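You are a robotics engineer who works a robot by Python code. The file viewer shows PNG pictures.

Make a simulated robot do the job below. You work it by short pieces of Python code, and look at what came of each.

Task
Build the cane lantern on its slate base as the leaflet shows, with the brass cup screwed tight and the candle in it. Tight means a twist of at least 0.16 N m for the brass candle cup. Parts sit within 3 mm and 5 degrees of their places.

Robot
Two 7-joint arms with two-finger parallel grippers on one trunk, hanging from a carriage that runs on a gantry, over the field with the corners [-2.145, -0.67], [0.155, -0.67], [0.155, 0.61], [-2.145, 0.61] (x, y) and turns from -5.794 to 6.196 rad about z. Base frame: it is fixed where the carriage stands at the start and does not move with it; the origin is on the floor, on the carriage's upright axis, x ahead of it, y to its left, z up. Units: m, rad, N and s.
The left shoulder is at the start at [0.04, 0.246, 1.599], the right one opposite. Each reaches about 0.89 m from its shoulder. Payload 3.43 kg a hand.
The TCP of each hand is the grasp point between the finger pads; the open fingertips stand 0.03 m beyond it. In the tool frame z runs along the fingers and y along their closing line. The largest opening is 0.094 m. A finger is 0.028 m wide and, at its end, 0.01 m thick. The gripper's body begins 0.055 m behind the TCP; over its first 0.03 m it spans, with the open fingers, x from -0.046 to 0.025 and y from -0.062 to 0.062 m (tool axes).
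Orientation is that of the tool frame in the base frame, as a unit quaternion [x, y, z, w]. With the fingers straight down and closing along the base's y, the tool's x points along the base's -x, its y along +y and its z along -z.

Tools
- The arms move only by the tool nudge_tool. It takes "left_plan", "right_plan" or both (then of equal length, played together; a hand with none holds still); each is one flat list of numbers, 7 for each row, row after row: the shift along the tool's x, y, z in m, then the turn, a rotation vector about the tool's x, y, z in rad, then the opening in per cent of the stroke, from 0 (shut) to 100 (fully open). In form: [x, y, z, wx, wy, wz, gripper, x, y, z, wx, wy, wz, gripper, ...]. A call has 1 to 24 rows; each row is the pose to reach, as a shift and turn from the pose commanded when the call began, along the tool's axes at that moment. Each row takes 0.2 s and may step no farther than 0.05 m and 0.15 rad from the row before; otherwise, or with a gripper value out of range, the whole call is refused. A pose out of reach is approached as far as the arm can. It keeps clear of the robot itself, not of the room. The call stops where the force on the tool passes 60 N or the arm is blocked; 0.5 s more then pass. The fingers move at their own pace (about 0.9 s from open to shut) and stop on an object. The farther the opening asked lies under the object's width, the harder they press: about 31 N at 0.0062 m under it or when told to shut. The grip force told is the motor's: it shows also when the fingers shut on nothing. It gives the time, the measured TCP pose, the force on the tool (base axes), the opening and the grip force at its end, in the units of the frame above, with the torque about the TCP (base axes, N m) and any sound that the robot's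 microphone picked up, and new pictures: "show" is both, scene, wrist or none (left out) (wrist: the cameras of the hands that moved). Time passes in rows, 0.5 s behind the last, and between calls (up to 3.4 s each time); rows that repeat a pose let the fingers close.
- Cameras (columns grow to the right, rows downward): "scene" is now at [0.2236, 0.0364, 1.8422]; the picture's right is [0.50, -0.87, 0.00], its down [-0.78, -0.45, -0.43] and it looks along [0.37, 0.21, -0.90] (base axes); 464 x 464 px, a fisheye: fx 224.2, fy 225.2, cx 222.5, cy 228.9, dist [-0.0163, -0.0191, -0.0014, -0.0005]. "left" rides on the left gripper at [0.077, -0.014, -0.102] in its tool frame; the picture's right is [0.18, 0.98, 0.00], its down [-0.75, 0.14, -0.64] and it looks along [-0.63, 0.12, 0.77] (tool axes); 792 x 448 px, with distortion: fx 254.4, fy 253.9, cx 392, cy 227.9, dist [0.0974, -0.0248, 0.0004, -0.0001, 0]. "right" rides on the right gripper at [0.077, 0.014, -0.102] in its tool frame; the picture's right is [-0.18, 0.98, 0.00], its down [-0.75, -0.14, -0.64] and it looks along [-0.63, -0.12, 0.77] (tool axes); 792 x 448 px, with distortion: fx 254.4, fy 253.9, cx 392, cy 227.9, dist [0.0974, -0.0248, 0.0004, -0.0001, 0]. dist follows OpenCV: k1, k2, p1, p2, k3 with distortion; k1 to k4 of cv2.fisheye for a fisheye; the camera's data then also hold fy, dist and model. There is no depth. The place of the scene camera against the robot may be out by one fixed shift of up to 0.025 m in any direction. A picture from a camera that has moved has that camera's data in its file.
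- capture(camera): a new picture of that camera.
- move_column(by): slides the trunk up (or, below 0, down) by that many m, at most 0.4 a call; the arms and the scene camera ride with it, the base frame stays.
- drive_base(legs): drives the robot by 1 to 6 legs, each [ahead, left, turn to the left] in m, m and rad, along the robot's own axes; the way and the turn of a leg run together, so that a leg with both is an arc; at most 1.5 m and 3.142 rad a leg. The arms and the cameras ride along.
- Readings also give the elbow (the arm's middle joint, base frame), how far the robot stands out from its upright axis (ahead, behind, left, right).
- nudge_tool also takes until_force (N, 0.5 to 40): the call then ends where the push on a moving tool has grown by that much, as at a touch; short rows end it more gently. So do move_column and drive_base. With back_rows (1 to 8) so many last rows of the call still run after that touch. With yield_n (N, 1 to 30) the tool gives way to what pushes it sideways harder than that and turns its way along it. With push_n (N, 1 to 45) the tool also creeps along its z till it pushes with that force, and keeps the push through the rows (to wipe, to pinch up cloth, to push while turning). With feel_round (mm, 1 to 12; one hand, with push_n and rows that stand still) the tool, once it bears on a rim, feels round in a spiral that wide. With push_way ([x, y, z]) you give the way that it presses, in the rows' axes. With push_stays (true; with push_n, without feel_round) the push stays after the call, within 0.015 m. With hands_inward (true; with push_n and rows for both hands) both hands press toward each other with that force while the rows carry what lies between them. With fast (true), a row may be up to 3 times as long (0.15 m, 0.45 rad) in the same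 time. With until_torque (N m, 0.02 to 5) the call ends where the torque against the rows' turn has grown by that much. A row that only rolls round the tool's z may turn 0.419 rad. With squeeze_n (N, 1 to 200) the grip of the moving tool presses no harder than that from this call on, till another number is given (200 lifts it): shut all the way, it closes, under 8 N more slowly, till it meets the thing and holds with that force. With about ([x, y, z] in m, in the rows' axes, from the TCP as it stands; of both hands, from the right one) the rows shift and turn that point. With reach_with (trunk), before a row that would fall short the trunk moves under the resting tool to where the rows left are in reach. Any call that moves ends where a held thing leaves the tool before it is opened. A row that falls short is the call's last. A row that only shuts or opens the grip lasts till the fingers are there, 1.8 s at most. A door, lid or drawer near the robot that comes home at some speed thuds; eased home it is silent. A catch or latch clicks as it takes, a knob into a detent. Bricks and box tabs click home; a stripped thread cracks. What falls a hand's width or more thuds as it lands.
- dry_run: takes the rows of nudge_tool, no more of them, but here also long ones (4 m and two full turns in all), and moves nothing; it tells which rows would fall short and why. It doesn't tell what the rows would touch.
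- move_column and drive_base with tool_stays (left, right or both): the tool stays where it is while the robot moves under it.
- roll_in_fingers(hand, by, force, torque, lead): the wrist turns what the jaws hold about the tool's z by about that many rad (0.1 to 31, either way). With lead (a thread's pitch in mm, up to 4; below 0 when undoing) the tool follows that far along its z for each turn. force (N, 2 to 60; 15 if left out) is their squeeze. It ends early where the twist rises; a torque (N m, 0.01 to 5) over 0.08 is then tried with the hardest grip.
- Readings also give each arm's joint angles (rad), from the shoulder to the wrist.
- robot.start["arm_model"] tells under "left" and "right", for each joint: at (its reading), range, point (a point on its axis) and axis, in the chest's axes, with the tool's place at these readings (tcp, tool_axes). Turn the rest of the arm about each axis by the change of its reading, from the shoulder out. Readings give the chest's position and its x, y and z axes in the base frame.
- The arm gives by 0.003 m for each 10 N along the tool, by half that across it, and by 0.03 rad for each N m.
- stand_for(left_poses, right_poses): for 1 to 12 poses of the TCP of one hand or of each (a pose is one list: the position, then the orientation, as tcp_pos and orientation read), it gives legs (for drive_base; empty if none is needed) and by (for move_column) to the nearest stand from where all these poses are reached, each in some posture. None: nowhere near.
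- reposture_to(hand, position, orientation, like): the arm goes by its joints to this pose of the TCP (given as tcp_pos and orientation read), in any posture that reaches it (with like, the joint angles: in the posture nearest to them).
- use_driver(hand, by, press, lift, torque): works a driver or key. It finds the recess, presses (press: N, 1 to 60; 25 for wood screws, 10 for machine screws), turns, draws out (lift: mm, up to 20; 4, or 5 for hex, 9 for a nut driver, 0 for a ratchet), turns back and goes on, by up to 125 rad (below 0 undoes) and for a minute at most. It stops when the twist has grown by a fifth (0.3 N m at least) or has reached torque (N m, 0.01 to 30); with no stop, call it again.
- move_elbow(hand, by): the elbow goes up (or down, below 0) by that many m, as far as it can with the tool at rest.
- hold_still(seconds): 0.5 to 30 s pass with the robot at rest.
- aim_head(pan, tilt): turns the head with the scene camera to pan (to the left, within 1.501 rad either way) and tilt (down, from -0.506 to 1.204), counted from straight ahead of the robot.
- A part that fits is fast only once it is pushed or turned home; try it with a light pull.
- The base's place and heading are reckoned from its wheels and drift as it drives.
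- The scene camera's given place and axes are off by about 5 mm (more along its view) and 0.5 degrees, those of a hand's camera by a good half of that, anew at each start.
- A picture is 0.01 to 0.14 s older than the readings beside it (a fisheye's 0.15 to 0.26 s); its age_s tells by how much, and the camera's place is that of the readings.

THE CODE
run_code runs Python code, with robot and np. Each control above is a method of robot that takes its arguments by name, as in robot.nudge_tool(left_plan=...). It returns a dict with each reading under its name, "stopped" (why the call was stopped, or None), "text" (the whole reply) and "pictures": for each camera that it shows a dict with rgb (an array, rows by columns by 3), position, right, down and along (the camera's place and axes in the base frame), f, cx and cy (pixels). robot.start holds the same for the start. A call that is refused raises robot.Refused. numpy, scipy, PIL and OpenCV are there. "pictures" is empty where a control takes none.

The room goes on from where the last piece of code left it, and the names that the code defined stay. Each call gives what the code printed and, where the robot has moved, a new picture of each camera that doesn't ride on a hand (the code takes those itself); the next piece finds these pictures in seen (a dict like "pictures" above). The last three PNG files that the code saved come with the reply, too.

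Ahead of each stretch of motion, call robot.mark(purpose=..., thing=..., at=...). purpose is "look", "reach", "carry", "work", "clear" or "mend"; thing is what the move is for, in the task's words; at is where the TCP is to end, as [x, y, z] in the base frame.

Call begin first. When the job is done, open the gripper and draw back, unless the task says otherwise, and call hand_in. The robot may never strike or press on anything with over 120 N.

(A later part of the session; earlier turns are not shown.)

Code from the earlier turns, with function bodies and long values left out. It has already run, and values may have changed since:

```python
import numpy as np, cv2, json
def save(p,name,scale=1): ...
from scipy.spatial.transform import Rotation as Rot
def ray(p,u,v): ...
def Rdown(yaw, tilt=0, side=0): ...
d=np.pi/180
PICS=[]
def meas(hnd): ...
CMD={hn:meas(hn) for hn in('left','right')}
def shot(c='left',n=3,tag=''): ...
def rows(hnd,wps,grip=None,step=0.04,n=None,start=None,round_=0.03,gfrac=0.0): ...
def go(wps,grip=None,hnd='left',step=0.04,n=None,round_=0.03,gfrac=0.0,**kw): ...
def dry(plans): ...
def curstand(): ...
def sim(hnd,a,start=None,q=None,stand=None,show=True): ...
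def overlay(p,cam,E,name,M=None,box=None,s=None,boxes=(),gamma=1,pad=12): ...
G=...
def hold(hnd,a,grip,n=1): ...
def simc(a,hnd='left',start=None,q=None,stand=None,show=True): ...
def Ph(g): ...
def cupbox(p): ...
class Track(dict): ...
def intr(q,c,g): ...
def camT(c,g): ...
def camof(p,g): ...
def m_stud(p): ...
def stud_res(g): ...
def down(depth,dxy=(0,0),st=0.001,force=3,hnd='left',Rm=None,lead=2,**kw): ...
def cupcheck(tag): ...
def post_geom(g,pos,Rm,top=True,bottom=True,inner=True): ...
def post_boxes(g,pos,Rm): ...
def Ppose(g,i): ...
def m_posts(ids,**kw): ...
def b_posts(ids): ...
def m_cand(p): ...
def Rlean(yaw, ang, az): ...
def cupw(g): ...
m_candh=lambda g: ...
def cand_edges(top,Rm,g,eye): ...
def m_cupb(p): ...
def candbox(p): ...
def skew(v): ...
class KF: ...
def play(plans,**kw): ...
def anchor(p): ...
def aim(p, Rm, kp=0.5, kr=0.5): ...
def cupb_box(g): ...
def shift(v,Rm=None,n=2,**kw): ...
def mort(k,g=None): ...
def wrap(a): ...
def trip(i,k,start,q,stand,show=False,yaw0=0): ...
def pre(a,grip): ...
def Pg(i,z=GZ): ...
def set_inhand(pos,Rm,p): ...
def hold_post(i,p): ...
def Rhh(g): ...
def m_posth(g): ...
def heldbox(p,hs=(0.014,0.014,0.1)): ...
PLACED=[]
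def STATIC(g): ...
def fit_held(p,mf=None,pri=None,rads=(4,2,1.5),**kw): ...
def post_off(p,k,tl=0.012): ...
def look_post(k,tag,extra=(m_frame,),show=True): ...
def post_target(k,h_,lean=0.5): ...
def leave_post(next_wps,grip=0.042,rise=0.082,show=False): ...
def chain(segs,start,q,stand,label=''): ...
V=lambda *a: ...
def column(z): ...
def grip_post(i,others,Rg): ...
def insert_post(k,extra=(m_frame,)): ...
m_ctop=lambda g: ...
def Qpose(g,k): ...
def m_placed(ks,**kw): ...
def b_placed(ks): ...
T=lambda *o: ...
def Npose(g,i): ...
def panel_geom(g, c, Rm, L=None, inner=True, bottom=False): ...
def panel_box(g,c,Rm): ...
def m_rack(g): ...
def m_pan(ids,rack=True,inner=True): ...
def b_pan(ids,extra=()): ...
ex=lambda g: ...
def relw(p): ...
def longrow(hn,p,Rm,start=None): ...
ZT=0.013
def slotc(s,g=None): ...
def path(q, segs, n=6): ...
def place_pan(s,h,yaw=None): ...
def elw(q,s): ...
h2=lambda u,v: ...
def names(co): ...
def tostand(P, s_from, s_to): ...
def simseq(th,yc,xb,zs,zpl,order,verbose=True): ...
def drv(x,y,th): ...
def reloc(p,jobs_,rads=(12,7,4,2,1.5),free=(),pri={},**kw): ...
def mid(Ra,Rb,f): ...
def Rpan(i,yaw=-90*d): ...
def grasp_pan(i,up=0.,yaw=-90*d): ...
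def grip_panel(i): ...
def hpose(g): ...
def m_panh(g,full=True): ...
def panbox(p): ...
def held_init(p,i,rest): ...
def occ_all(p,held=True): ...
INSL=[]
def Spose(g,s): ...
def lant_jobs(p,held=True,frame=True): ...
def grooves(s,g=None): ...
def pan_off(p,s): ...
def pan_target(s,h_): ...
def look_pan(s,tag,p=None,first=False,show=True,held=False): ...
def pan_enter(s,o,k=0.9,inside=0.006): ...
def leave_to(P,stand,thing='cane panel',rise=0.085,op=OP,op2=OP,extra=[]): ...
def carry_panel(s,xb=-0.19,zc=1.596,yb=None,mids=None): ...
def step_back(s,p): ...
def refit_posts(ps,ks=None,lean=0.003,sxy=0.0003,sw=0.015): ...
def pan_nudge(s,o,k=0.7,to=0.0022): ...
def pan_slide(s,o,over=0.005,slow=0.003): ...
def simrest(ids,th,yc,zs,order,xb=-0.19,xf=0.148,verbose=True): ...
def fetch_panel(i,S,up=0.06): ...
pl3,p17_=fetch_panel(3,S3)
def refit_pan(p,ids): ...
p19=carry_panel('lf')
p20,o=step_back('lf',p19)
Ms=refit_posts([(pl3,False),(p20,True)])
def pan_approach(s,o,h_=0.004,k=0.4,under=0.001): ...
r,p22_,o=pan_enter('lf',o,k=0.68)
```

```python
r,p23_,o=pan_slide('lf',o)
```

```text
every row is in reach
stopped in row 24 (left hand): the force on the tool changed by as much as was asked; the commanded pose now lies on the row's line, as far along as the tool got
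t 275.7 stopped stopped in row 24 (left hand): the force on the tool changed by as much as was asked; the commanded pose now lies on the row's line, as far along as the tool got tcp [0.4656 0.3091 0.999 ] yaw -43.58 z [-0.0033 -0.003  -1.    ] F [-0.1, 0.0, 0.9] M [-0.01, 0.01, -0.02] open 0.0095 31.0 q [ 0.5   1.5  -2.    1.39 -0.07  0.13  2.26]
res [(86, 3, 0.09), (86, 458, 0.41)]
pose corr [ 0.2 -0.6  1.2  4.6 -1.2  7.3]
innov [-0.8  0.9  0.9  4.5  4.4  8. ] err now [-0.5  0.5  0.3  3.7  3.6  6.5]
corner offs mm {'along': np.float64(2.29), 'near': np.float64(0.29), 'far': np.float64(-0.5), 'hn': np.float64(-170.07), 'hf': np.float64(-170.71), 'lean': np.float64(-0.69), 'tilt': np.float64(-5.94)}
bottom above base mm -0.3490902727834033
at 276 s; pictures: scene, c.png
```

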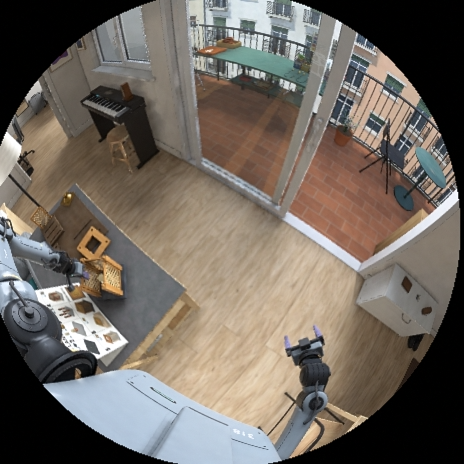

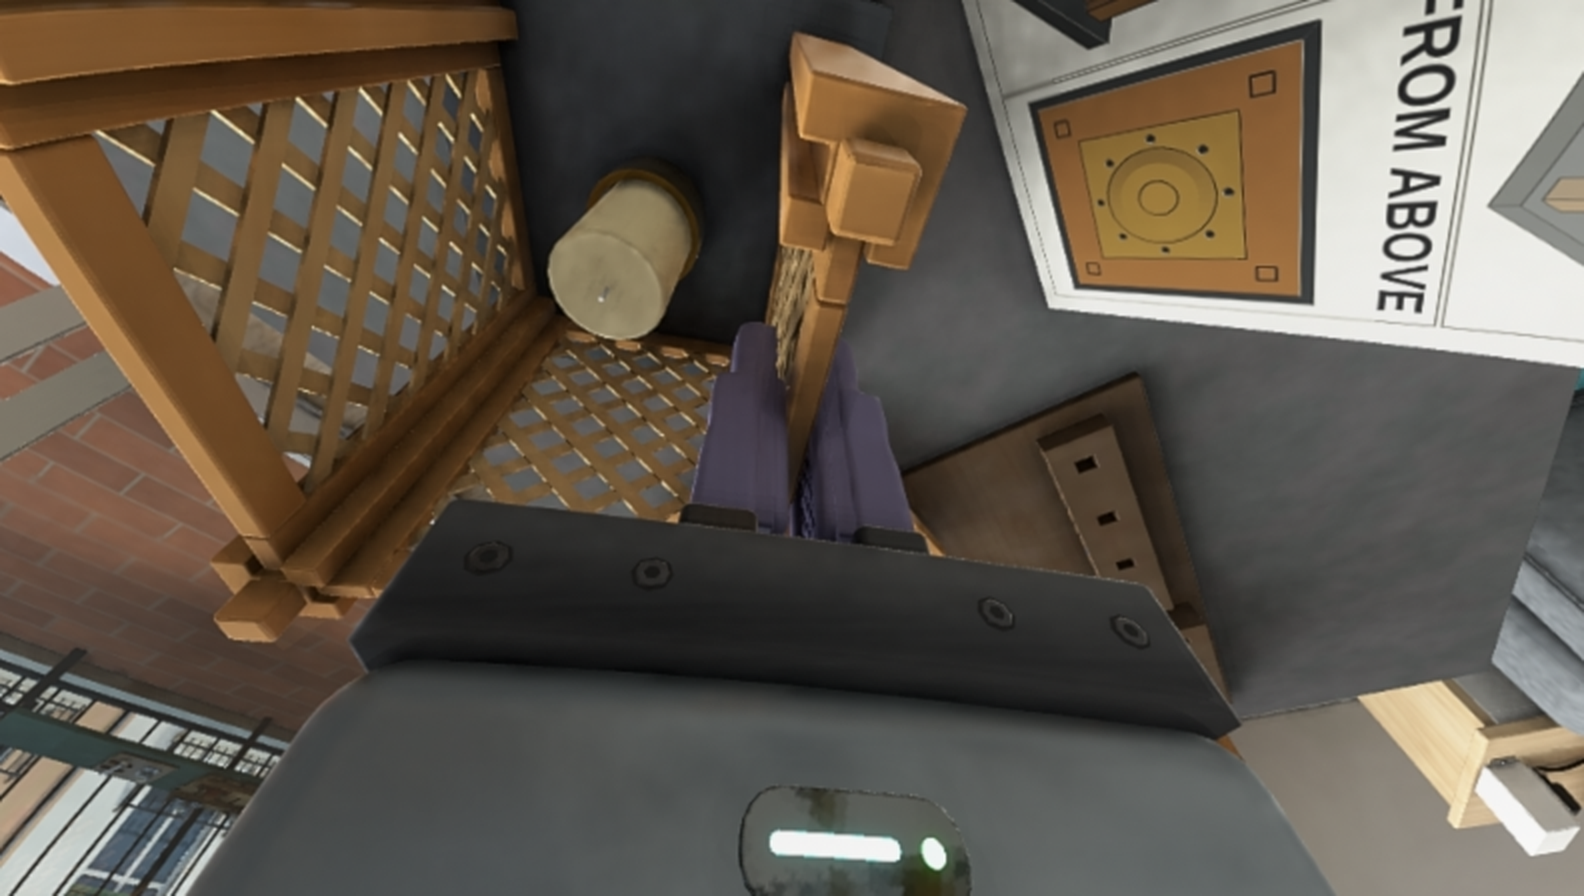

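```python
INSL.append('lf')
st=curstand(); Rz=Rot.from_euler('z',st[2]); o_=np.array([st[0],st[1],st[3]]); relw=lambda p:o_+Rz.apply(p)
CMD['right']=meas('right')
for tgt in ([0.04,0.10],[0.04,0.16],[0.04,0.22],[-0.04,0.14]):
    for h_ in (0.26,0.22,0.19,0.16,0.13):
        Rm=Rz*Rdown(100*d,115*d)
        a=np.array([longrow('right',relw([0.10,-0.12,-0.55]),Rz*Rdown(110*d,70*d)),longrow('right',relw([tgt[0],tgt[1],-0.42]),Rm),longrow('right',relw([tgt[0],tgt[1],-h_]),Rm)])
        t=robot.dry_run(right_plan=[float(x) for x in a.ravel()])['text']
        if 'every row' not in t: print(tgt,h_,t[:170].replace('\n',' | ')); break
    else: print(tgt,'all ok')
for z_ in (1.235,1.25):
    for yc in (0.31,0.29): print(z_,yc); simrest([4],st[2],yc,[z_],['nl'],xf=0.148)
```

```text
[0.04, 0.1] 0.16 right hand would fall short: row 3 (row 3: the arm would meet the robot's body; short by 0.03 m and 0.0 rad; no clear posture reaches the last pose from here; with reach_
[0.04, 0.16] 0.16 right hand would fall short: row 3 (row 3: the arm would meet the robot's body; short by 0.026 m and 0.0 rad; no clear posture reaches the last pose from here; with reach
[0.04, 0.22] 0.16 right hand would fall short: row 3 (row 3: the arm would meet the robot's body; short by 0.022 m and 0.0 rad; no clear posture reaches the last pose from here; it does wi
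[-0.04, 0.14] 0.16 right hand would fall short: row 3 (row 3: the arm would meet the robot's body; short by 0.03 m and 0.0 rad; no clear posture reaches the last pose from here; with reach_
1.235 0.31
out 4    14 [-0.25  1.84 -1.19  0.52 -0.43  1.27  1.12] mar 0.48 J4 err 0.0002 J4min 0.52 dq 0.22 [0.742 0.346 1.401]
grasp    3 [-0.36  1.74 -1.09  0.49 -0.33  1.21  1.2 ] mar 0.45 J4 err 0.0001 J4min 0.49 dq 0.05 [1.086 0.361 0.982]
in       11 [ 0.44  2.14 -1.62  2.18 -0.4  -0.05  0.67] mar 0.34 J4 err 0.0001 J4min 0.66 dq 0.32 [0.719 0.306 1.206]
down nl  7 [ 0.4   1.53 -1.86  1.66 -0.12 -0.13  0.71] mar 0.37 J4 err 0.0000 J4min 1.66 dq 0.10 [0.381 0.306 1.001]
1.235 0.29
out 4    14 [-0.15  1.83 -1.31  0.5  -0.39  1.29  1.13] mar 0.47 J4 err 0.0002 J4min 0.50 dq 0.22 [0.742 0.366 1.401]
grasp    3 [-0.23  1.72 -1.24  0.46 -0.31  1.22  1.19] mar 0.43 J4 err 0.0001 J4min 0.46 dq 0.05 [1.086 0.361 0.982]
in       11 [ 0.46  2.16 -1.69  2.18 -0.35 -0.04  0.62] mar 0.34 J4 err 0.0001 J4min 0.65 dq 0.30 [0.719 0.306 1.206]
down nl  7 [ 0.43  1.53 -1.95  1.66 -0.05 -0.13  0.7 ] mar 0.37 J4 err 0.0000 J4min 1.66 dq 0.11 [0.381 0.306 1.001]
1.25 0.31
out 4    14 [-0.26  1.82 -1.17  0.51 -0.43  1.25  1.12] mar 0.48 J4 err 0.0002 J4min 0.51 dq 0.22 [0.742 0.346 1.386]
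grasp    3 [-0.41  1.72 -1.05  0.48 -0.29  1.19  1.24] mar 0.44 J4 err 0.0002 J4min 0.48 dq 0.07 [1.086 0.361 0.982]
in       11 [ 0.44  2.14 -1.62  2.18 -0.4  -0.05  0.67] mar 0.34 J4 err 0.0002 J4min 0.65 dq 0.35 [0.719 0.306 1.206]
down nl  7 [ 0.39  1.53 -1.85  1.66 -0.12 -0.13  0.71] mar 0.37 J4 err 0.0000 J4min 1.66 dq 0.10 [0.381 0.306 1.001]
1.25 0.29
out 4    14 [-0.15  1.81 -1.3   0.5  -0.38  1.26  1.13] mar 0.47 J4 err 0.0002 J4min 0.50 dq 0.22 [0.742 0.366 1.386]
grasp    3 [-0.27  1.69 -1.2   0.45 -0.27  1.21  1.22] mar 0.41 J4 err 0.0001 J4min 0.45 dq 0.06 [1.086 0.361 0.982]
in       11 [ 0.47  2.16 -1.7   2.17 -0.36 -0.04  0.62] mar 0.34 J4 err 0.0001 J4min 0.63 dq 0.31 [0.719 0.306 1.206]
down nl  7 [ 0.45  1.53 -1.97  1.66 -0.05 -0.13  0.7 ] mar 0.37 J4 err 0.0000 J4min 1.66 dq 0.11 [0.381 0.306 1.001]
at 276 s; pictures: scene
```

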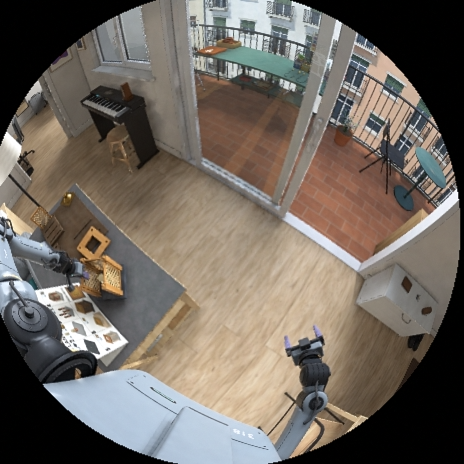

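```python
S4=(0.153,0.31,st[2],1.255)
pl4,p24=fetch_panel(4,S4)
```

```text
14 [-0.2   1.84 -1.19  0.57 -0.46  1.21  1.09] J4min 0.57 [0.737 0.346 1.381]
every row is in reach
t 276.5 stopped None tcp [0.4655 0.309  0.999 ] yaw -43.58 z [ 0.0052  0.0022 -1.    ] F [-0.1, -1.2, -0.3] M [0.01, 0.03, -0.02] open 0.0326 0.1 q [ 0.5   1.51 -1.99  1.39 -0.08  0.12  2.26]
t 279.8 stopped None tcp [0.7375 0.3463 1.3803] yaw -90.00 z [ 0.0141 -0.0028 -0.9999] F [-0.4, -0.3, 0.2] M [0.01, 0.01, -0.01] open 0.0326 0.2 q [-0.21  1.84 -1.22  0.57 -0.4   1.22  1.14]
res [(87, 81, 0.31), (87, 586, 0.28), (87, 223, 0.22)]
pose corr [-1.3 -0.4 -0.9  0.3 -1.5  1.1]
innov [-2.4 -0.3 -0.7 -1.2  2.7 -0.2] err now [-1.5 -0.2 -0.3 -1.1  2.6 -0.2]
leg [ 0.033   0.3469 -0.    ]
trunk travel left (down, up): [-0.746, 0.035]
robot x, y, heading: [0.1375, 0.306, -1.438]
stand [ 0.1383  0.3068 -1.4397  1.5927] -82.4897910210778
t 282.2 stopped None tcp [1.0726 0.3536 1.3799] yaw -90.32 z [ 0.0156 -0.0015 -0.9999] F [0.2, -0.3, -0.2] M [0.03, 0.02, -0.02] open 0.0326 0.1 q [-0.2   1.84 -1.22  0.58 -0.41  1.22  1.14]
cmd-meas [-0.0026 -0.0012 -0.0005]
['trunk travel left (down, up): [-0.408, 0.373]'] None
t 286.9 stopped None tcp [1.0723 0.3537 1.0435] yaw -90.33 z [ 0.017  -0.0029 -0.9999] F [-0.1, 0.2, 0.2] M [-0.02, -0.01, -0.01] open 0.0326 0.1 q [-0.2   1.84 -1.21  0.58 -0.42  1.22  1.13]
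s8x=-0.0002(0.0011) s8y=0.0008(0.0016) s8t=-0.0006(0.0020)
res [(88, 318, 0.2), (88, 229, 0.1)]
pose corr [ 0.   0.   0.4 -1.5 -1.7 -0.1]
innov [ 1.2  1.5  2.4 -1.9  2.   0.2] err now [ 0.   0.   0.7 -1.3  1.4  0. ]
[1.0712 0.3539 1.0437] [1.0853 0.361  1.0422]
at 287 s; pictures: scene, b.png, a.png
```

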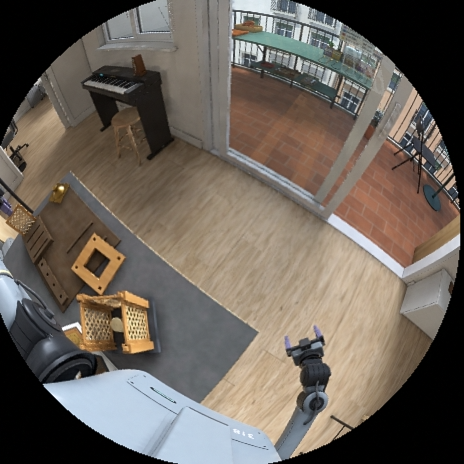

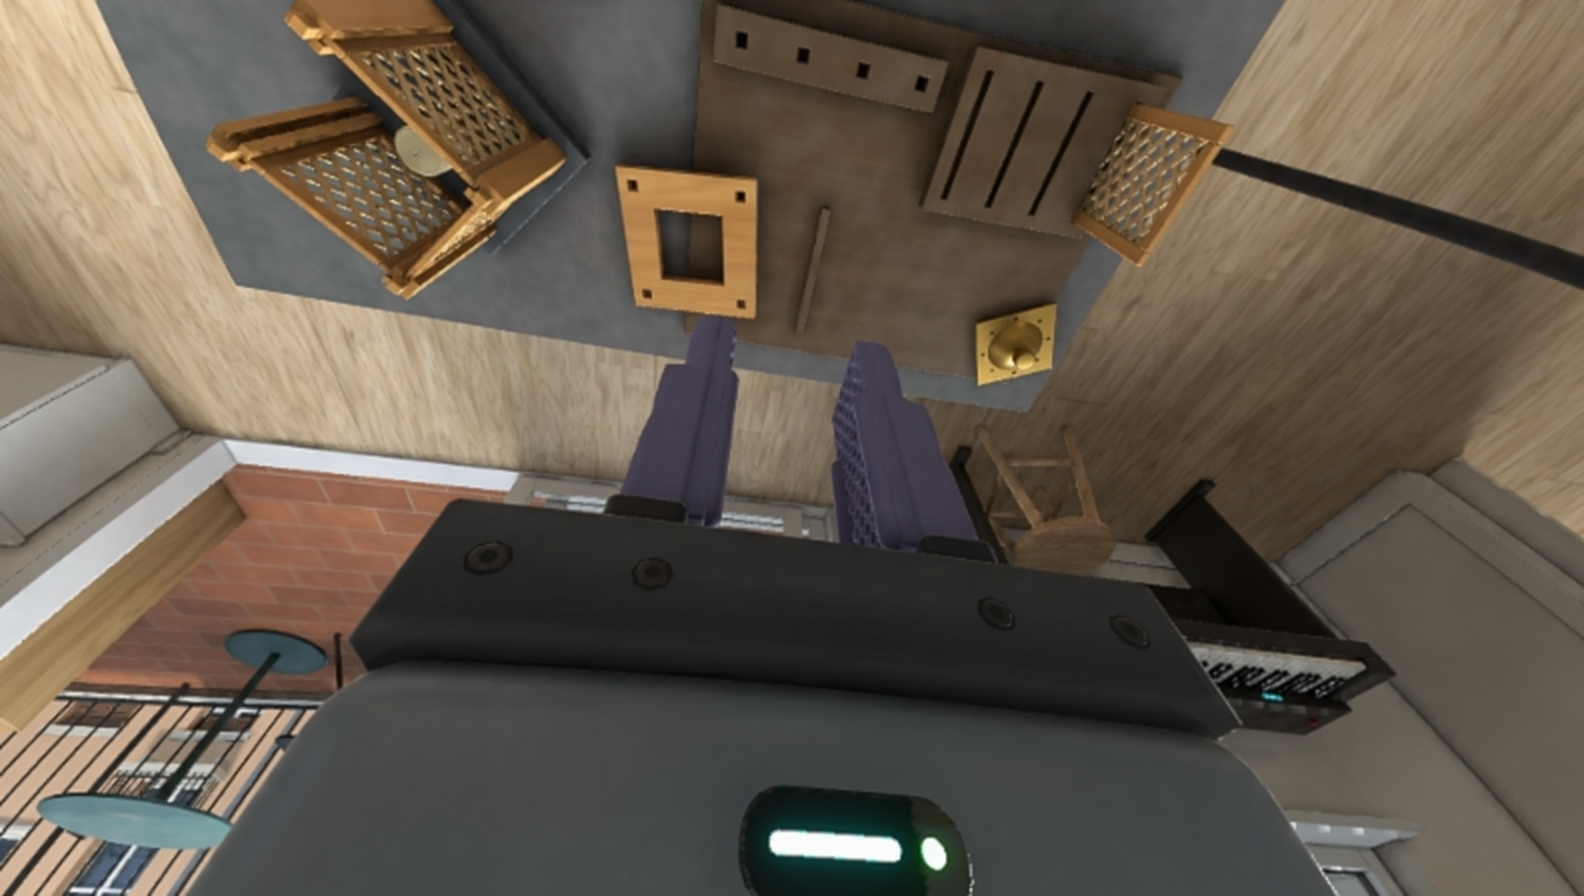

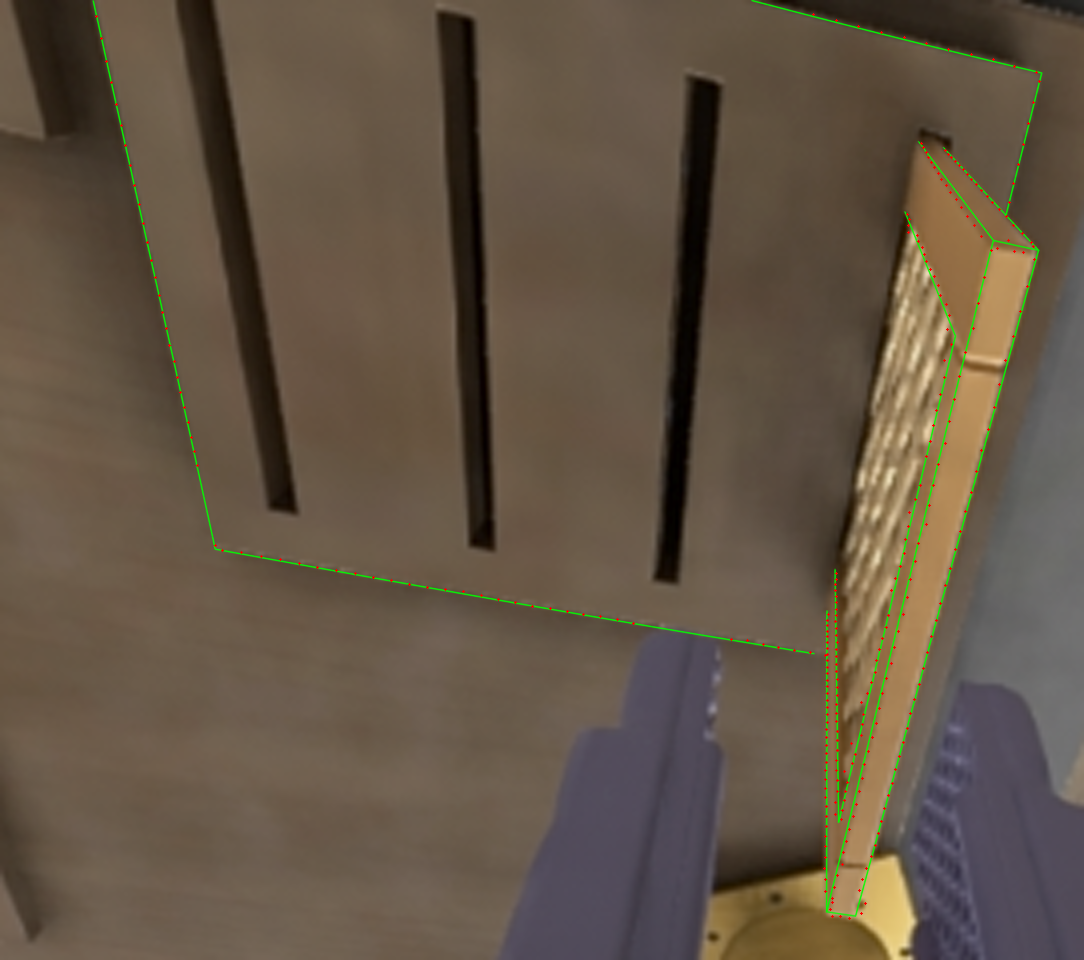

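```python
refit_pan(p24,[4]); s_=curstand()
g_=aim(*grasp_pan(4),0.4,0.4); a=rows('left',[(g_[0]+[-0.004,-0.002,0.045],g_[1]),g_],step=0.025,round_=0.01); Q=simc(a)
Sm=(s_[0],s_[1],s_[2],1.596); P0=tostand(g_,s_,Sm); Hh=tostand(place_pan('nl',0.205),(-0.19,s_[1],s_[2],1.596),Sm)
a2=rows('left',[Hh],start=P0); Q2=sim('left',a2,P0,Q[-1],Sm,True)
Hs=tostand(Hh,Sm,s_); dry({'left':np.array([longrow('left',*g_),longrow('left',*Hs)])})
```

```text
N4x=1.0846(0.0002) N4y=0.3605(0.0002) N4rx=0.0001(0.0007) N4ry=-0.0289(0.0012) N4rz=-0.0010(0.0010)
res [(88, 310, 0.16), (88, 230, 0.1)]
innov [ 0.1 -0.3  0.4 -0.6  2.  -0.2] err now [ 0.  -0.2  0.3 -0.5  1.5 -0.1]
[-0.24  1.8  -1.2   0.52 -0.38  1.24  1.16] err 0.0000 elbow [0.73 0.32 1.3 ] tcp [1.077 0.356 1.035] leaf 0.241 
[-0.37  1.73 -1.12  0.42 -0.26  1.27  1.25] err 0.0001 elbow [0.73 0.32 1.27] tcp [1.083 0.359 1.014] leaf 0.236 
[-0.5   1.67 -1.03  0.37 -0.11  1.27  1.39] err 0.0001 elbow [0.73 0.33 1.25] tcp [1.085 0.36  0.993] leaf 0.227 
[-0.75  1.63 -0.84  0.31  0.06  1.28  1.53] err 0.0002 elbow [0.73 0.33 1.24] tcp [1.086 0.361 0.982] leaf 0.218 
[-0.2   1.78 -1.35  0.65 -0.03  1.11  1.42] 0.0000 elbow [0.726 0.328 1.634]
[-0.12  1.92 -1.43  0.97 -0.02  0.93  1.36] 0.0000 elbow [0.717 0.328 1.682]
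[-0.11  2.01 -1.45  1.2   0.01  0.79  1.31] 0.0001 elbow [0.708 0.325 1.711]
[-0.12  2.08 -1.46  1.39  0.03  0.67  1.25] 0.0000 elbow [0.7   0.319 1.732]
[-0.15  2.13 -1.45  1.55  0.05  0.56  1.19] 0.0000 elbow [0.694 0.313 1.746]
[-0.17  2.16 -1.44  1.69  0.07  0.46  1.13] 0.0000 elbow [0.689 0.307 1.757]
[-0.19  2.19 -1.43  1.82  0.08  0.35  1.06] 0.0000 elbow [0.685 0.301 1.763]
[-0.21  2.2  -1.41  1.93  0.08  0.25  0.99] 0.0000 elbow [0.684 0.296 1.766]
[-0.23  2.2  -1.38  2.04  0.08  0.14  0.92] 0.0000 elbow [0.684 0.292 1.765]
[-0.25  2.19 -1.35  2.14  0.07  0.03  0.85] 0.0000 elbow [0.686 0.289 1.761]
[-0.26  2.18 -1.34  2.18  0.06 -0.02  0.81] 0.0000 elbow [0.688 0.288 1.757]
every row is in reach
at 287 s; pictures: scene
```

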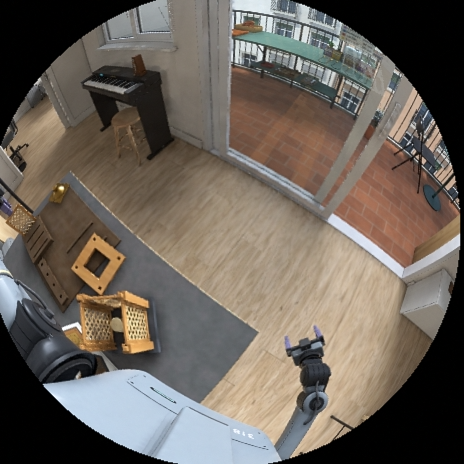

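```python
Rl=Rot.from_rotvec([0,-0.027,0])*Rdown(-90*d); c,Rm=Npose(G,4); tgt=c+[0.0004,0,0]+Rl.apply([0,0,ZT])
g_=aim(tgt,Rl,0.4,0.4); a=hold('left',rows('left',[(g_[0]+[-0.004,-0.002,0.045],g_[1]),g_],step=0.022,round_=0.01),0); Q=simc(a)
robot.mark(purpose='reach',thing='cane panel',at=[float(x) for x in tgt])
if 'every row' in dry({'left':a})['text']:
    play({'left':a}); p25=shot('left',5,'N4 held'); held_init(p25,4,[]); save(p25,'b.png',2)
```

```text
[-0.22  1.81 -1.2   0.53 -0.39  1.22  1.15] err 0.0000 elbow [0.73 0.32 1.3 ] tcp [1.077 0.356 1.034] leaf 0.241 
[-0.32  1.74 -1.14  0.46 -0.31  1.24  1.21] err 0.0000 elbow [0.73 0.32 1.28] tcp [1.082 0.359 1.014] leaf 0.239 
[-0.43  1.69 -1.07  0.41 -0.2   1.23  1.31] err 0.0001 elbow [0.73 0.32 1.26] tcp [1.084 0.36  0.993] leaf 0.231 
[-0.52  1.66 -1.01  0.39 -0.1   1.24  1.4 ] err 0.0002 elbow [0.73 0.33 1.25] tcp [1.085 0.361 0.982] leaf 0.226 
[-0.52  1.66 -1.01  0.39 -0.1   1.24  1.4 ] err 0.0002 elbow [0.73 0.33 1.25] tcp [1.085 0.361 0.982] leaf 0.226 
every row is in reach
t 289.1 stopped None tcp [1.0868 0.3603 0.982 ] yaw -89.84 z [ 0.0269 -0.0014 -0.9996] F [0.4, 0.8, 0.4] M [0.0, 0.02, -0.04] open 0.0094 31.7 q [-0.59  1.65 -0.96  0.36 -0.04  1.25  1.45]
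res [(89, 78, 0.13), (89, 57, 0.08)]
pose corr [-0.6 -1.6  0.2  2.1  1.7 -2.6]
innov [-0.2 -1.2 -0.4  0.4  4.3  0.6] err now [-0.1 -0.8 -0.3  0.4  3.4  0.5]
in hand from rack [  1.2  -0.2 -13.5] [-5.6 -0.5  1.6]
hx=0.0005(0.0001) hy=0.0000(0.0001) hz=-0.0140(0.0003) hrx=-0.0018(0.0023) hry=0.0034(0.0026) hrz=-0.0032(0.0026)
res [(1089, 124, 0.21)]
at 289 s; pictures: scene, a.png, b.png
```

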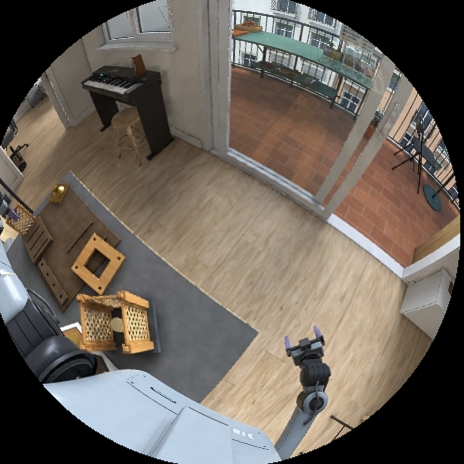

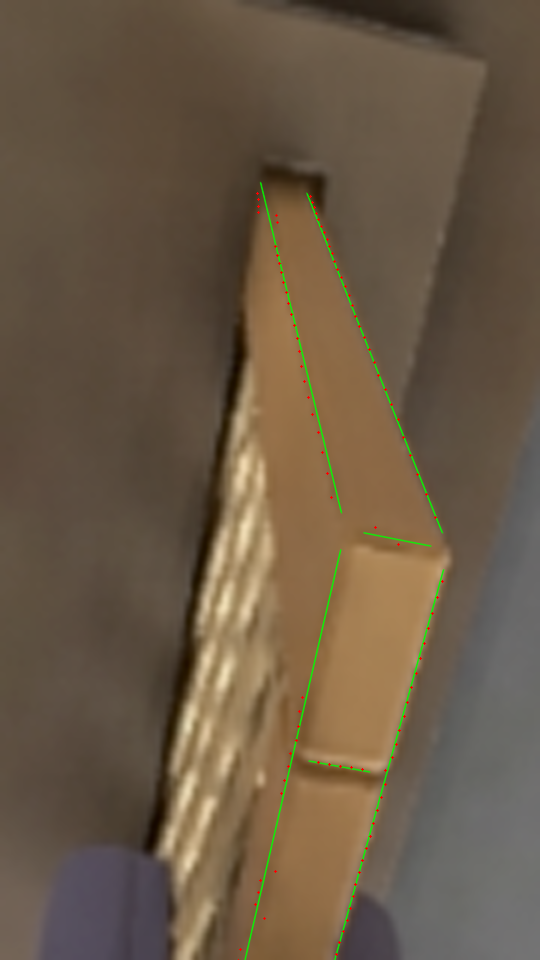

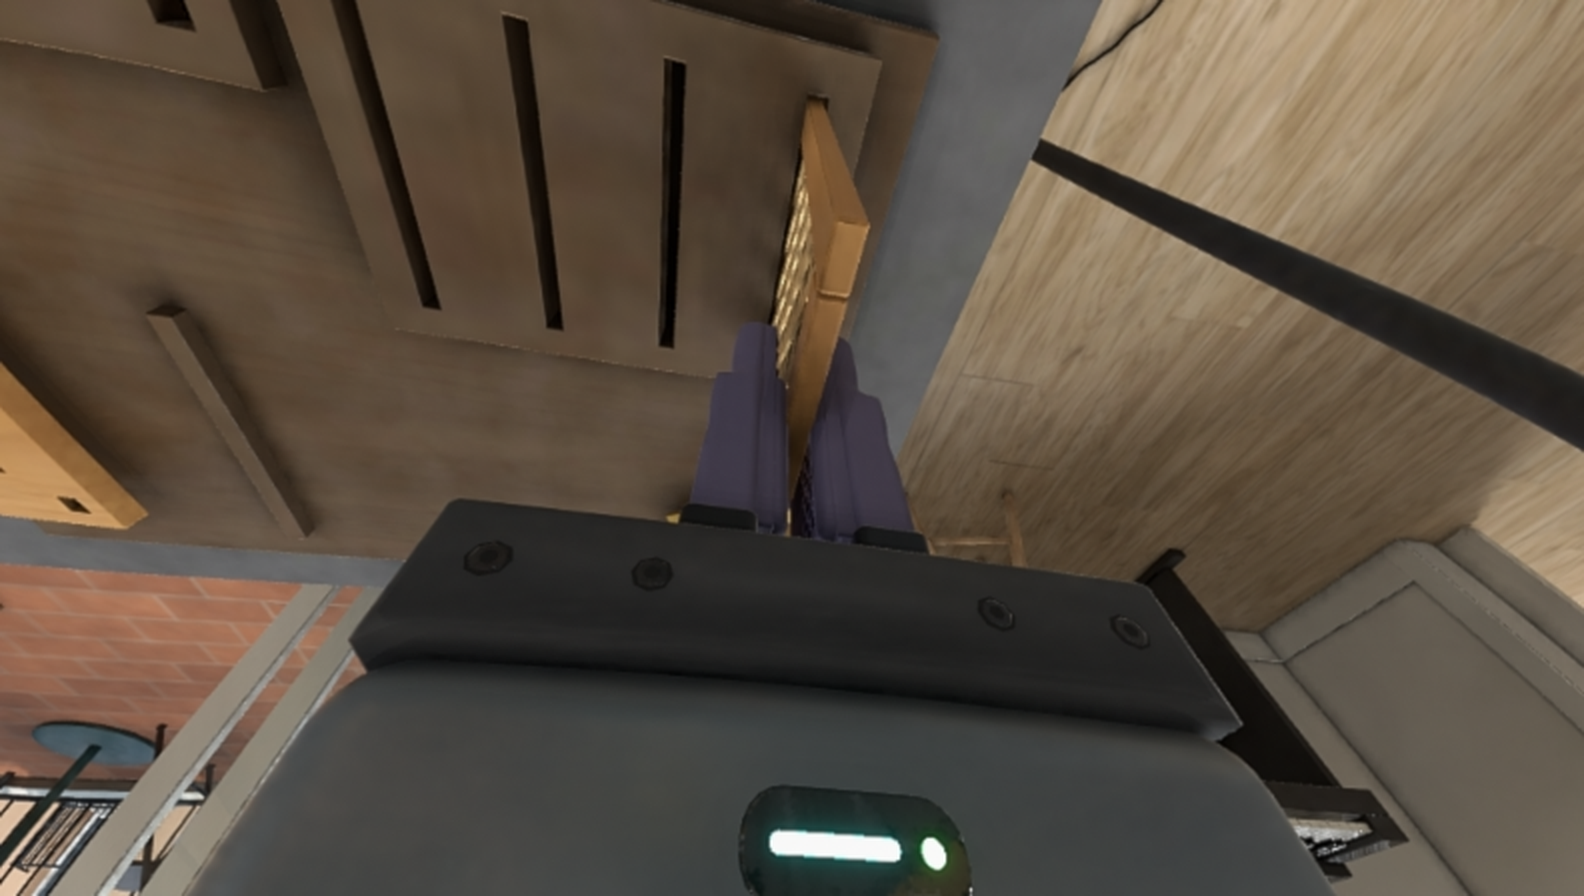

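```python
def hline(c,uvs):
    r1,r2=[ray(c,*uv) for uv in uvs]; n=np.cross(r1,r2); n/=np.linalg.norm(n); return n,n@c['position']
L=[hline(camof(p25,G),[h2(1045,152),h2(1580,408)]),hline(camof(pl4,G),[h2(1222,157),h2(1580,272)]),hline(camof(pl3,G),[h2(1230,298),h2(1580,505)]),hline(PICS[2],[h2(527,300),h2(543,192)])]
A=np.array([l[0][:2] for l in L]); b=np.array([l[1]-l[0][2]*0.8 for l in L]); pole=np.linalg.lstsq(A,b,rcond=None)[0]; print(pole,A@pole-b)
sc=PICS[2]
for uv in((483,150),(616,172),(500,73),(617,90),(560,188)):
    r_=ray(sc,*h2(*uv)); v=pole-sc['position'][:2]; tt=v@r_[:2]/(r_[:2]@r_[:2]); X=sc['position']+tt*r_; print(uv,X.round(3),np.linalg.norm(X[:2]-pole).round(3))
```

```text
[1.4052 0.3711] [-0.0004 -0.      0.0005  0.    ]
(483, 150) [1.324 0.547 1.282] 0.194
(616, 172) [1.428 0.189 1.297] 0.184
(500, 73) [1.341 0.519 1.537] 0.161
(617, 90) [1.428 0.236 1.554] 0.137
(560, 188) [1.415 0.334 1.182] 0.038
at 289 s; pictures: none, as the robot has not moved
```

```python
p26=carry_panel('nl'); p27_,o=step_back('nl',p26)
Ms=refit_posts([(pl4,False),(p26,True),(p27_,True)]); anchor(p27_); o=pan_off(p27_,'nl')
overlay(p27_,camof(p27_,G),m_placed(PLACED)(G),'b.png',Ms[7],boxes=occ_all(p27_,True)(G),gamma=0.8)
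```

```text
11 [ 0.34  2.14 -1.6   2.17 -0.32 -0.04  0.67] J4min 0.61
every row is in reach
['trunk travel left (down, up): [-0.748, 0.033]'] None
t 293.8 stopped None tcp [1.0865 0.3585 1.3228] yaw -89.84 z [ 0.0269 -0.0014 -0.9996] F [-0.3, 0.4, 0.0] M [0.02, 0.0, -0.02] open 0.0094 31.1 q [-0.59  1.65 -0.97  0.35 -0.02  1.26  1.47]
t 296.8 stopped None tcp [0.7081 0.3045 1.2059] yaw -133.69 z [-0.0063 -0.0005 -1.    ] F [-0.4, -0.2, -0.9] M [-0.03, 0.02, -0.02] open 0.0094 30.7 q [-0.18  2.17 -1.36  2.19  0.   -0.02  0.8 ]
hx=0.0008(0.0001) hy=-0.0001(0.0001) hz=-0.0142(0.0003) hrx=-0.0011(0.0006) hry=0.0018(0.0012) hrz=-0.0019(0.0018)
res [(1090, 192, 0.2)]
res [(90, 83, 0.2), (90, 465, 0.23), (90, 126, 0.25)]
pose corr [-2.9 -2.6 -0.7  0.  -2.9  1.1]
innov [-4.8 -1.5  0.8  1.3  0.6  0.4] err now [-2.6 -0.6  0.2  1.1 -0.3 -0.5]
[-0.3248  0.0012 -0.0011]
leg [-0.0437 -0.3219  0.    ]
trunk travel left (down, up): [-0.748, 0.033]
robot x, y, heading: [-0.1879, 0.3091, -1.438]
stand [-0.1885  0.3094 -1.4397  1.5957] -82.4897910210778
t 299.1 stopped None tcp [0.381  0.3052 1.2067] yaw -133.59 z [-0.0063 -0.0005 -1.    ] F [-0.1, -0.3, -0.1] M [-0.01, 0.01, 0.02] open 0.0094 30.8 q [-0.18  2.17 -1.36  2.19  0.   -0.02  0.8 ]
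cmd-meas [-0.001   0.0006 -0.0012]
hx=0.0008(0.0001) hy=-0.0001(0.0001) hz=-0.0142(0.0003) hrx=0.0007(0.0006) hry=0.0019(0.0012) hrz=-0.0018(0.0018)
res [(1091, 191, 0.22)]
s9x=-0.0008(0.0010) s9y=-0.0018(0.0010) s9t=0.0008(0.0020)
res [(91, 67, 0.35), (91, 479, 0.3), (91, 209, 0.07)]
pose corr [-0.  -0.  -1.2  0.6 -2.6  0. ]
innov [ 0.1 -1.6 -1.1 -0.4  0.7  0.2] err now [ 0.  -0.  -0.4 -0.3  0.5  0. ]
corner offs mm {'along': np.float64(-1.65), 'near': np.float64(0.35), 'far': np.float64(0.39), 'hn': np.float64(34.67), 'hf': np.float64(34.94), 'lean': np.float64(-3.59), 'tilt': np.float64(2.68)}
far x 0.06(0.13) y -0.19(0.12) w 31.07(4.08) rx 1.66(1.16) ry 0.09(1.15) top [ 0.08 -0.47]
right x 0.50(0.18) y -0.26(0.19) w 3.03(6.99) rx -0.83(1.51) ry 1.37(1.38) top [ 0.73 -0.12]
near x -0.15(0.21) y -0.24(0.17) w 8.21(6.93) rx 0.13(1.35) ry 1.17(1.59) top [ 0.05 -0.26]
left x -0.26(0.17) y 0.05(0.13) w 0.54(5.26) rx 1.82(1.09) ry 1.12(1.19) top [-0.07 -0.26]
innov [ 0.6  0.3  0.6 -0.9  2.9  0.5] err now [ 0.3  0.2  0.4 -0.7  2.2  0.3]
corner offs mm {'along': np.float64(-1.2), 'near': np.float64(0.04), 'far': np.float64(0.29), 'hn': np.float64(35.62), 'hf': np.float64(36.12), 'lean': np.float64(-4.88), 'tilt': np.float64(4.75)}
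at 299 s; pictures: scene, c.png, a.png, b.png
```

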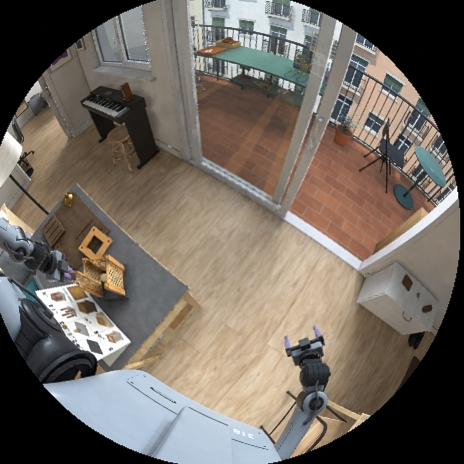

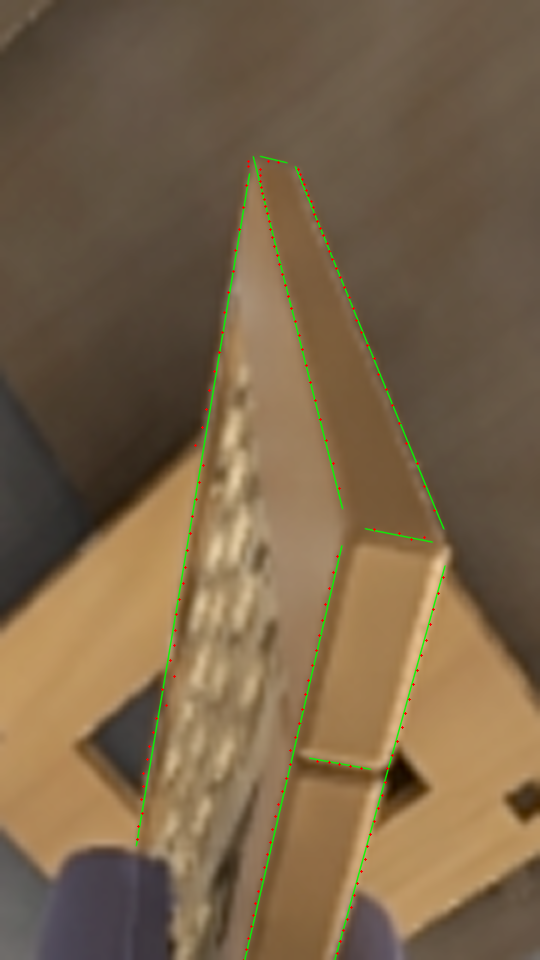

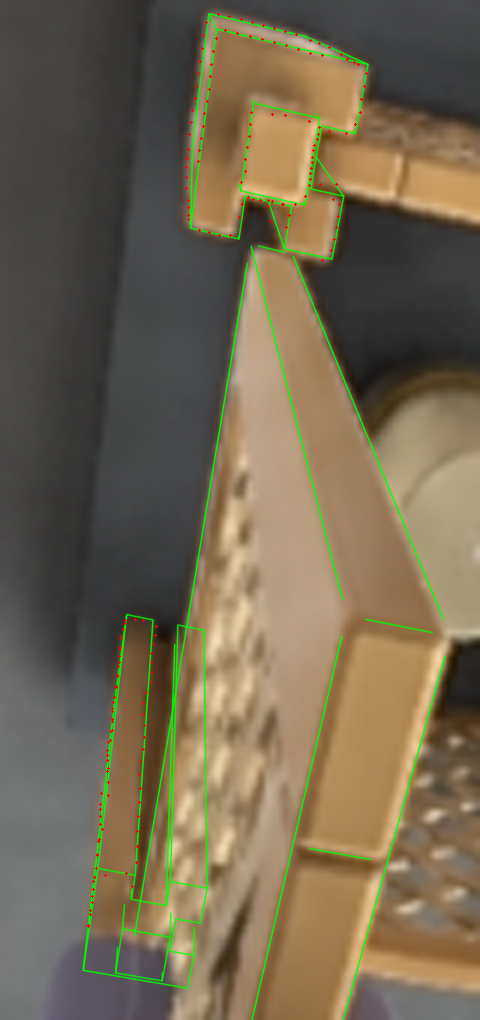

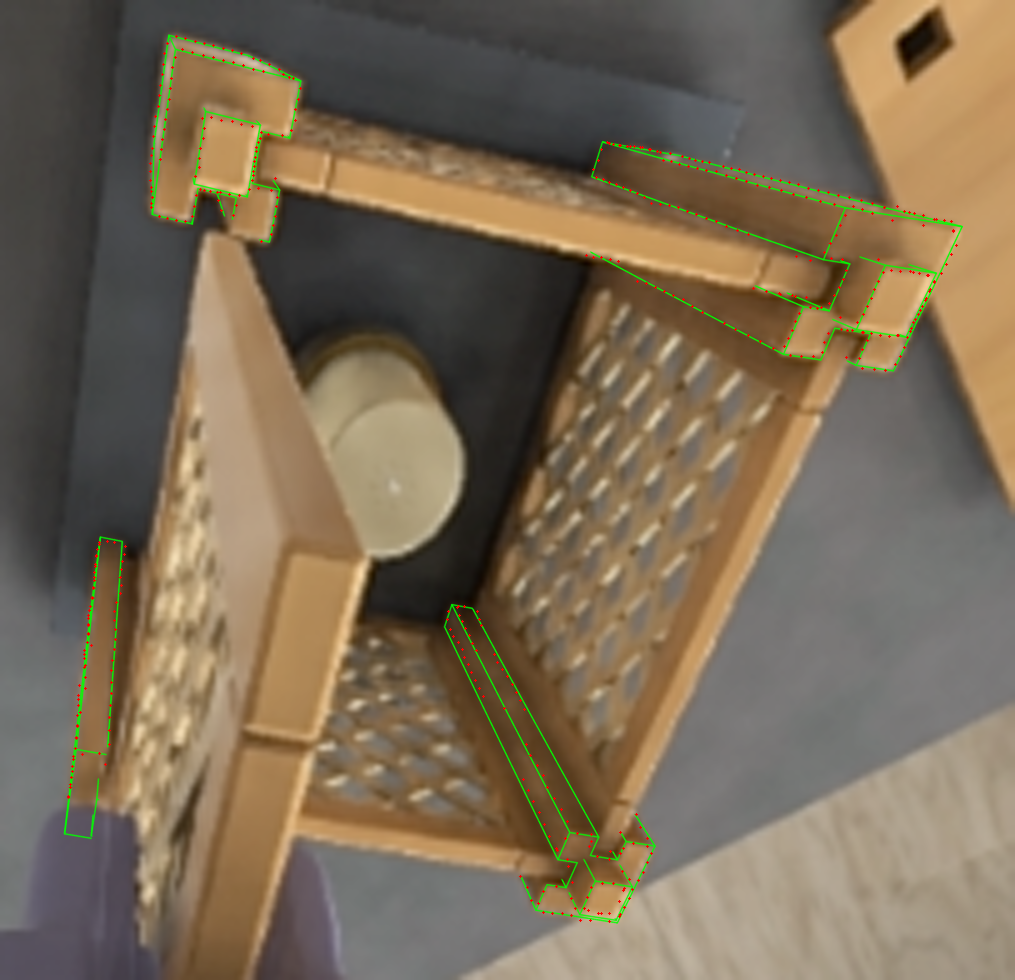

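```python
p28,o=pan_approach('nl',o)
```

```text
t 300.9 stopped None tcp [0.3805 0.3057 1.1733] yaw -133.69 z [-0.0063 -0.0005 -1.    ] F [-0.1, 0.6, -0.1] M [0.03, -0.01, -0.01] open 0.0094 31.1 q [-0.19  2.07 -1.34  2.13 -0.01 -0.06  0.79]
res [(92, 66, 0.18), (92, 531, 0.24), (92, 210, 0.07)]
pose corr [ 0.2  0.5 -1.8 -0.5  1.2 -0.4]
innov [-0.1 -0.4  0.4  0.6  7.1 -2.4] err now [-0.1 -0.3  0.3  0.5  5.7 -1.7]
corner offs mm {'along': np.float64(-1.49), 'near': np.float64(0.56), 'far': np.float64(0.82), 'hn': np.float64(4.07), 'hf': np.float64(4.45), 'lean': np.float64(-5.12), 'tilt': np.float64(3.59)}
at 301 s; pictures: scene, a.png, b.png
```

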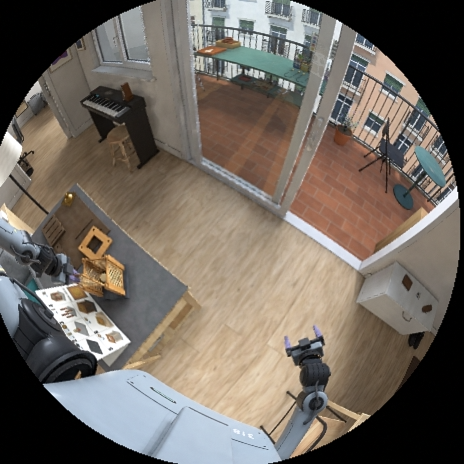

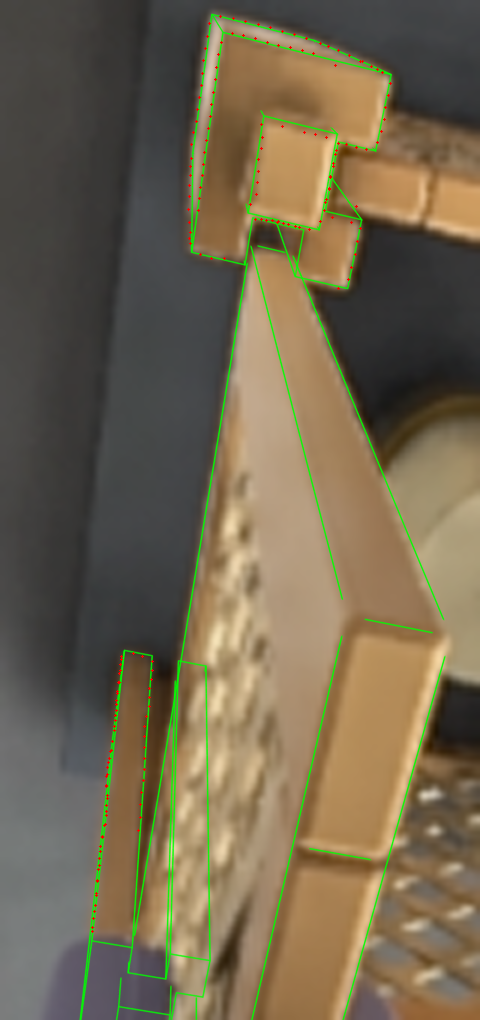

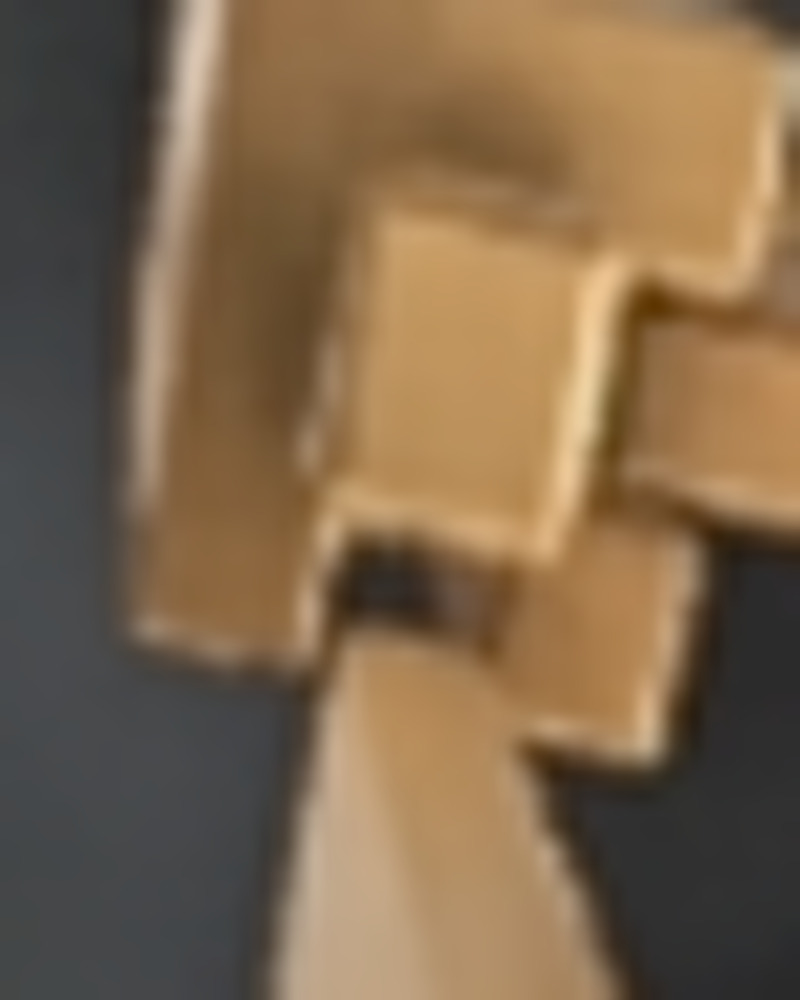

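```python
r,p29,o=pan_enter('nl',o,k=0.7)
```

```text
t 303.4 stopped None tcp [0.3817 0.3067 1.164 ] yaw -133.69 z [-0.0074 -0.0031 -1.    ] F [0.0, -0.9, -0.7] M [0.01, 0.01, -0.04] open 0.0094 30.8 q [-0.19  2.04 -1.34  2.1  -0.02 -0.06  0.78]
res [(93, 70, 0.19), (93, 545, 0.26), (93, 217, 0.08)]
pose corr [ 0.4 -0.8 -0.9  1.3 -0.5 -0.2]
innov [ 0.3  0.6 -0.3  0.7  6.1 -1.7] err now [ 0.3  0.4 -0.2  0.6  5.  -1.3]
corner offs mm {'along': np.float64(0.42), 'near': np.float64(0.45), 'far': np.float64(0.71), 'hn': np.float64(-6.72), 'hf': np.float64(-6.33), 'lean': np.float64(-5.52), 'tilt': np.float64(3.65)}
at 303 s; pictures: scene, a.png, b.png
```

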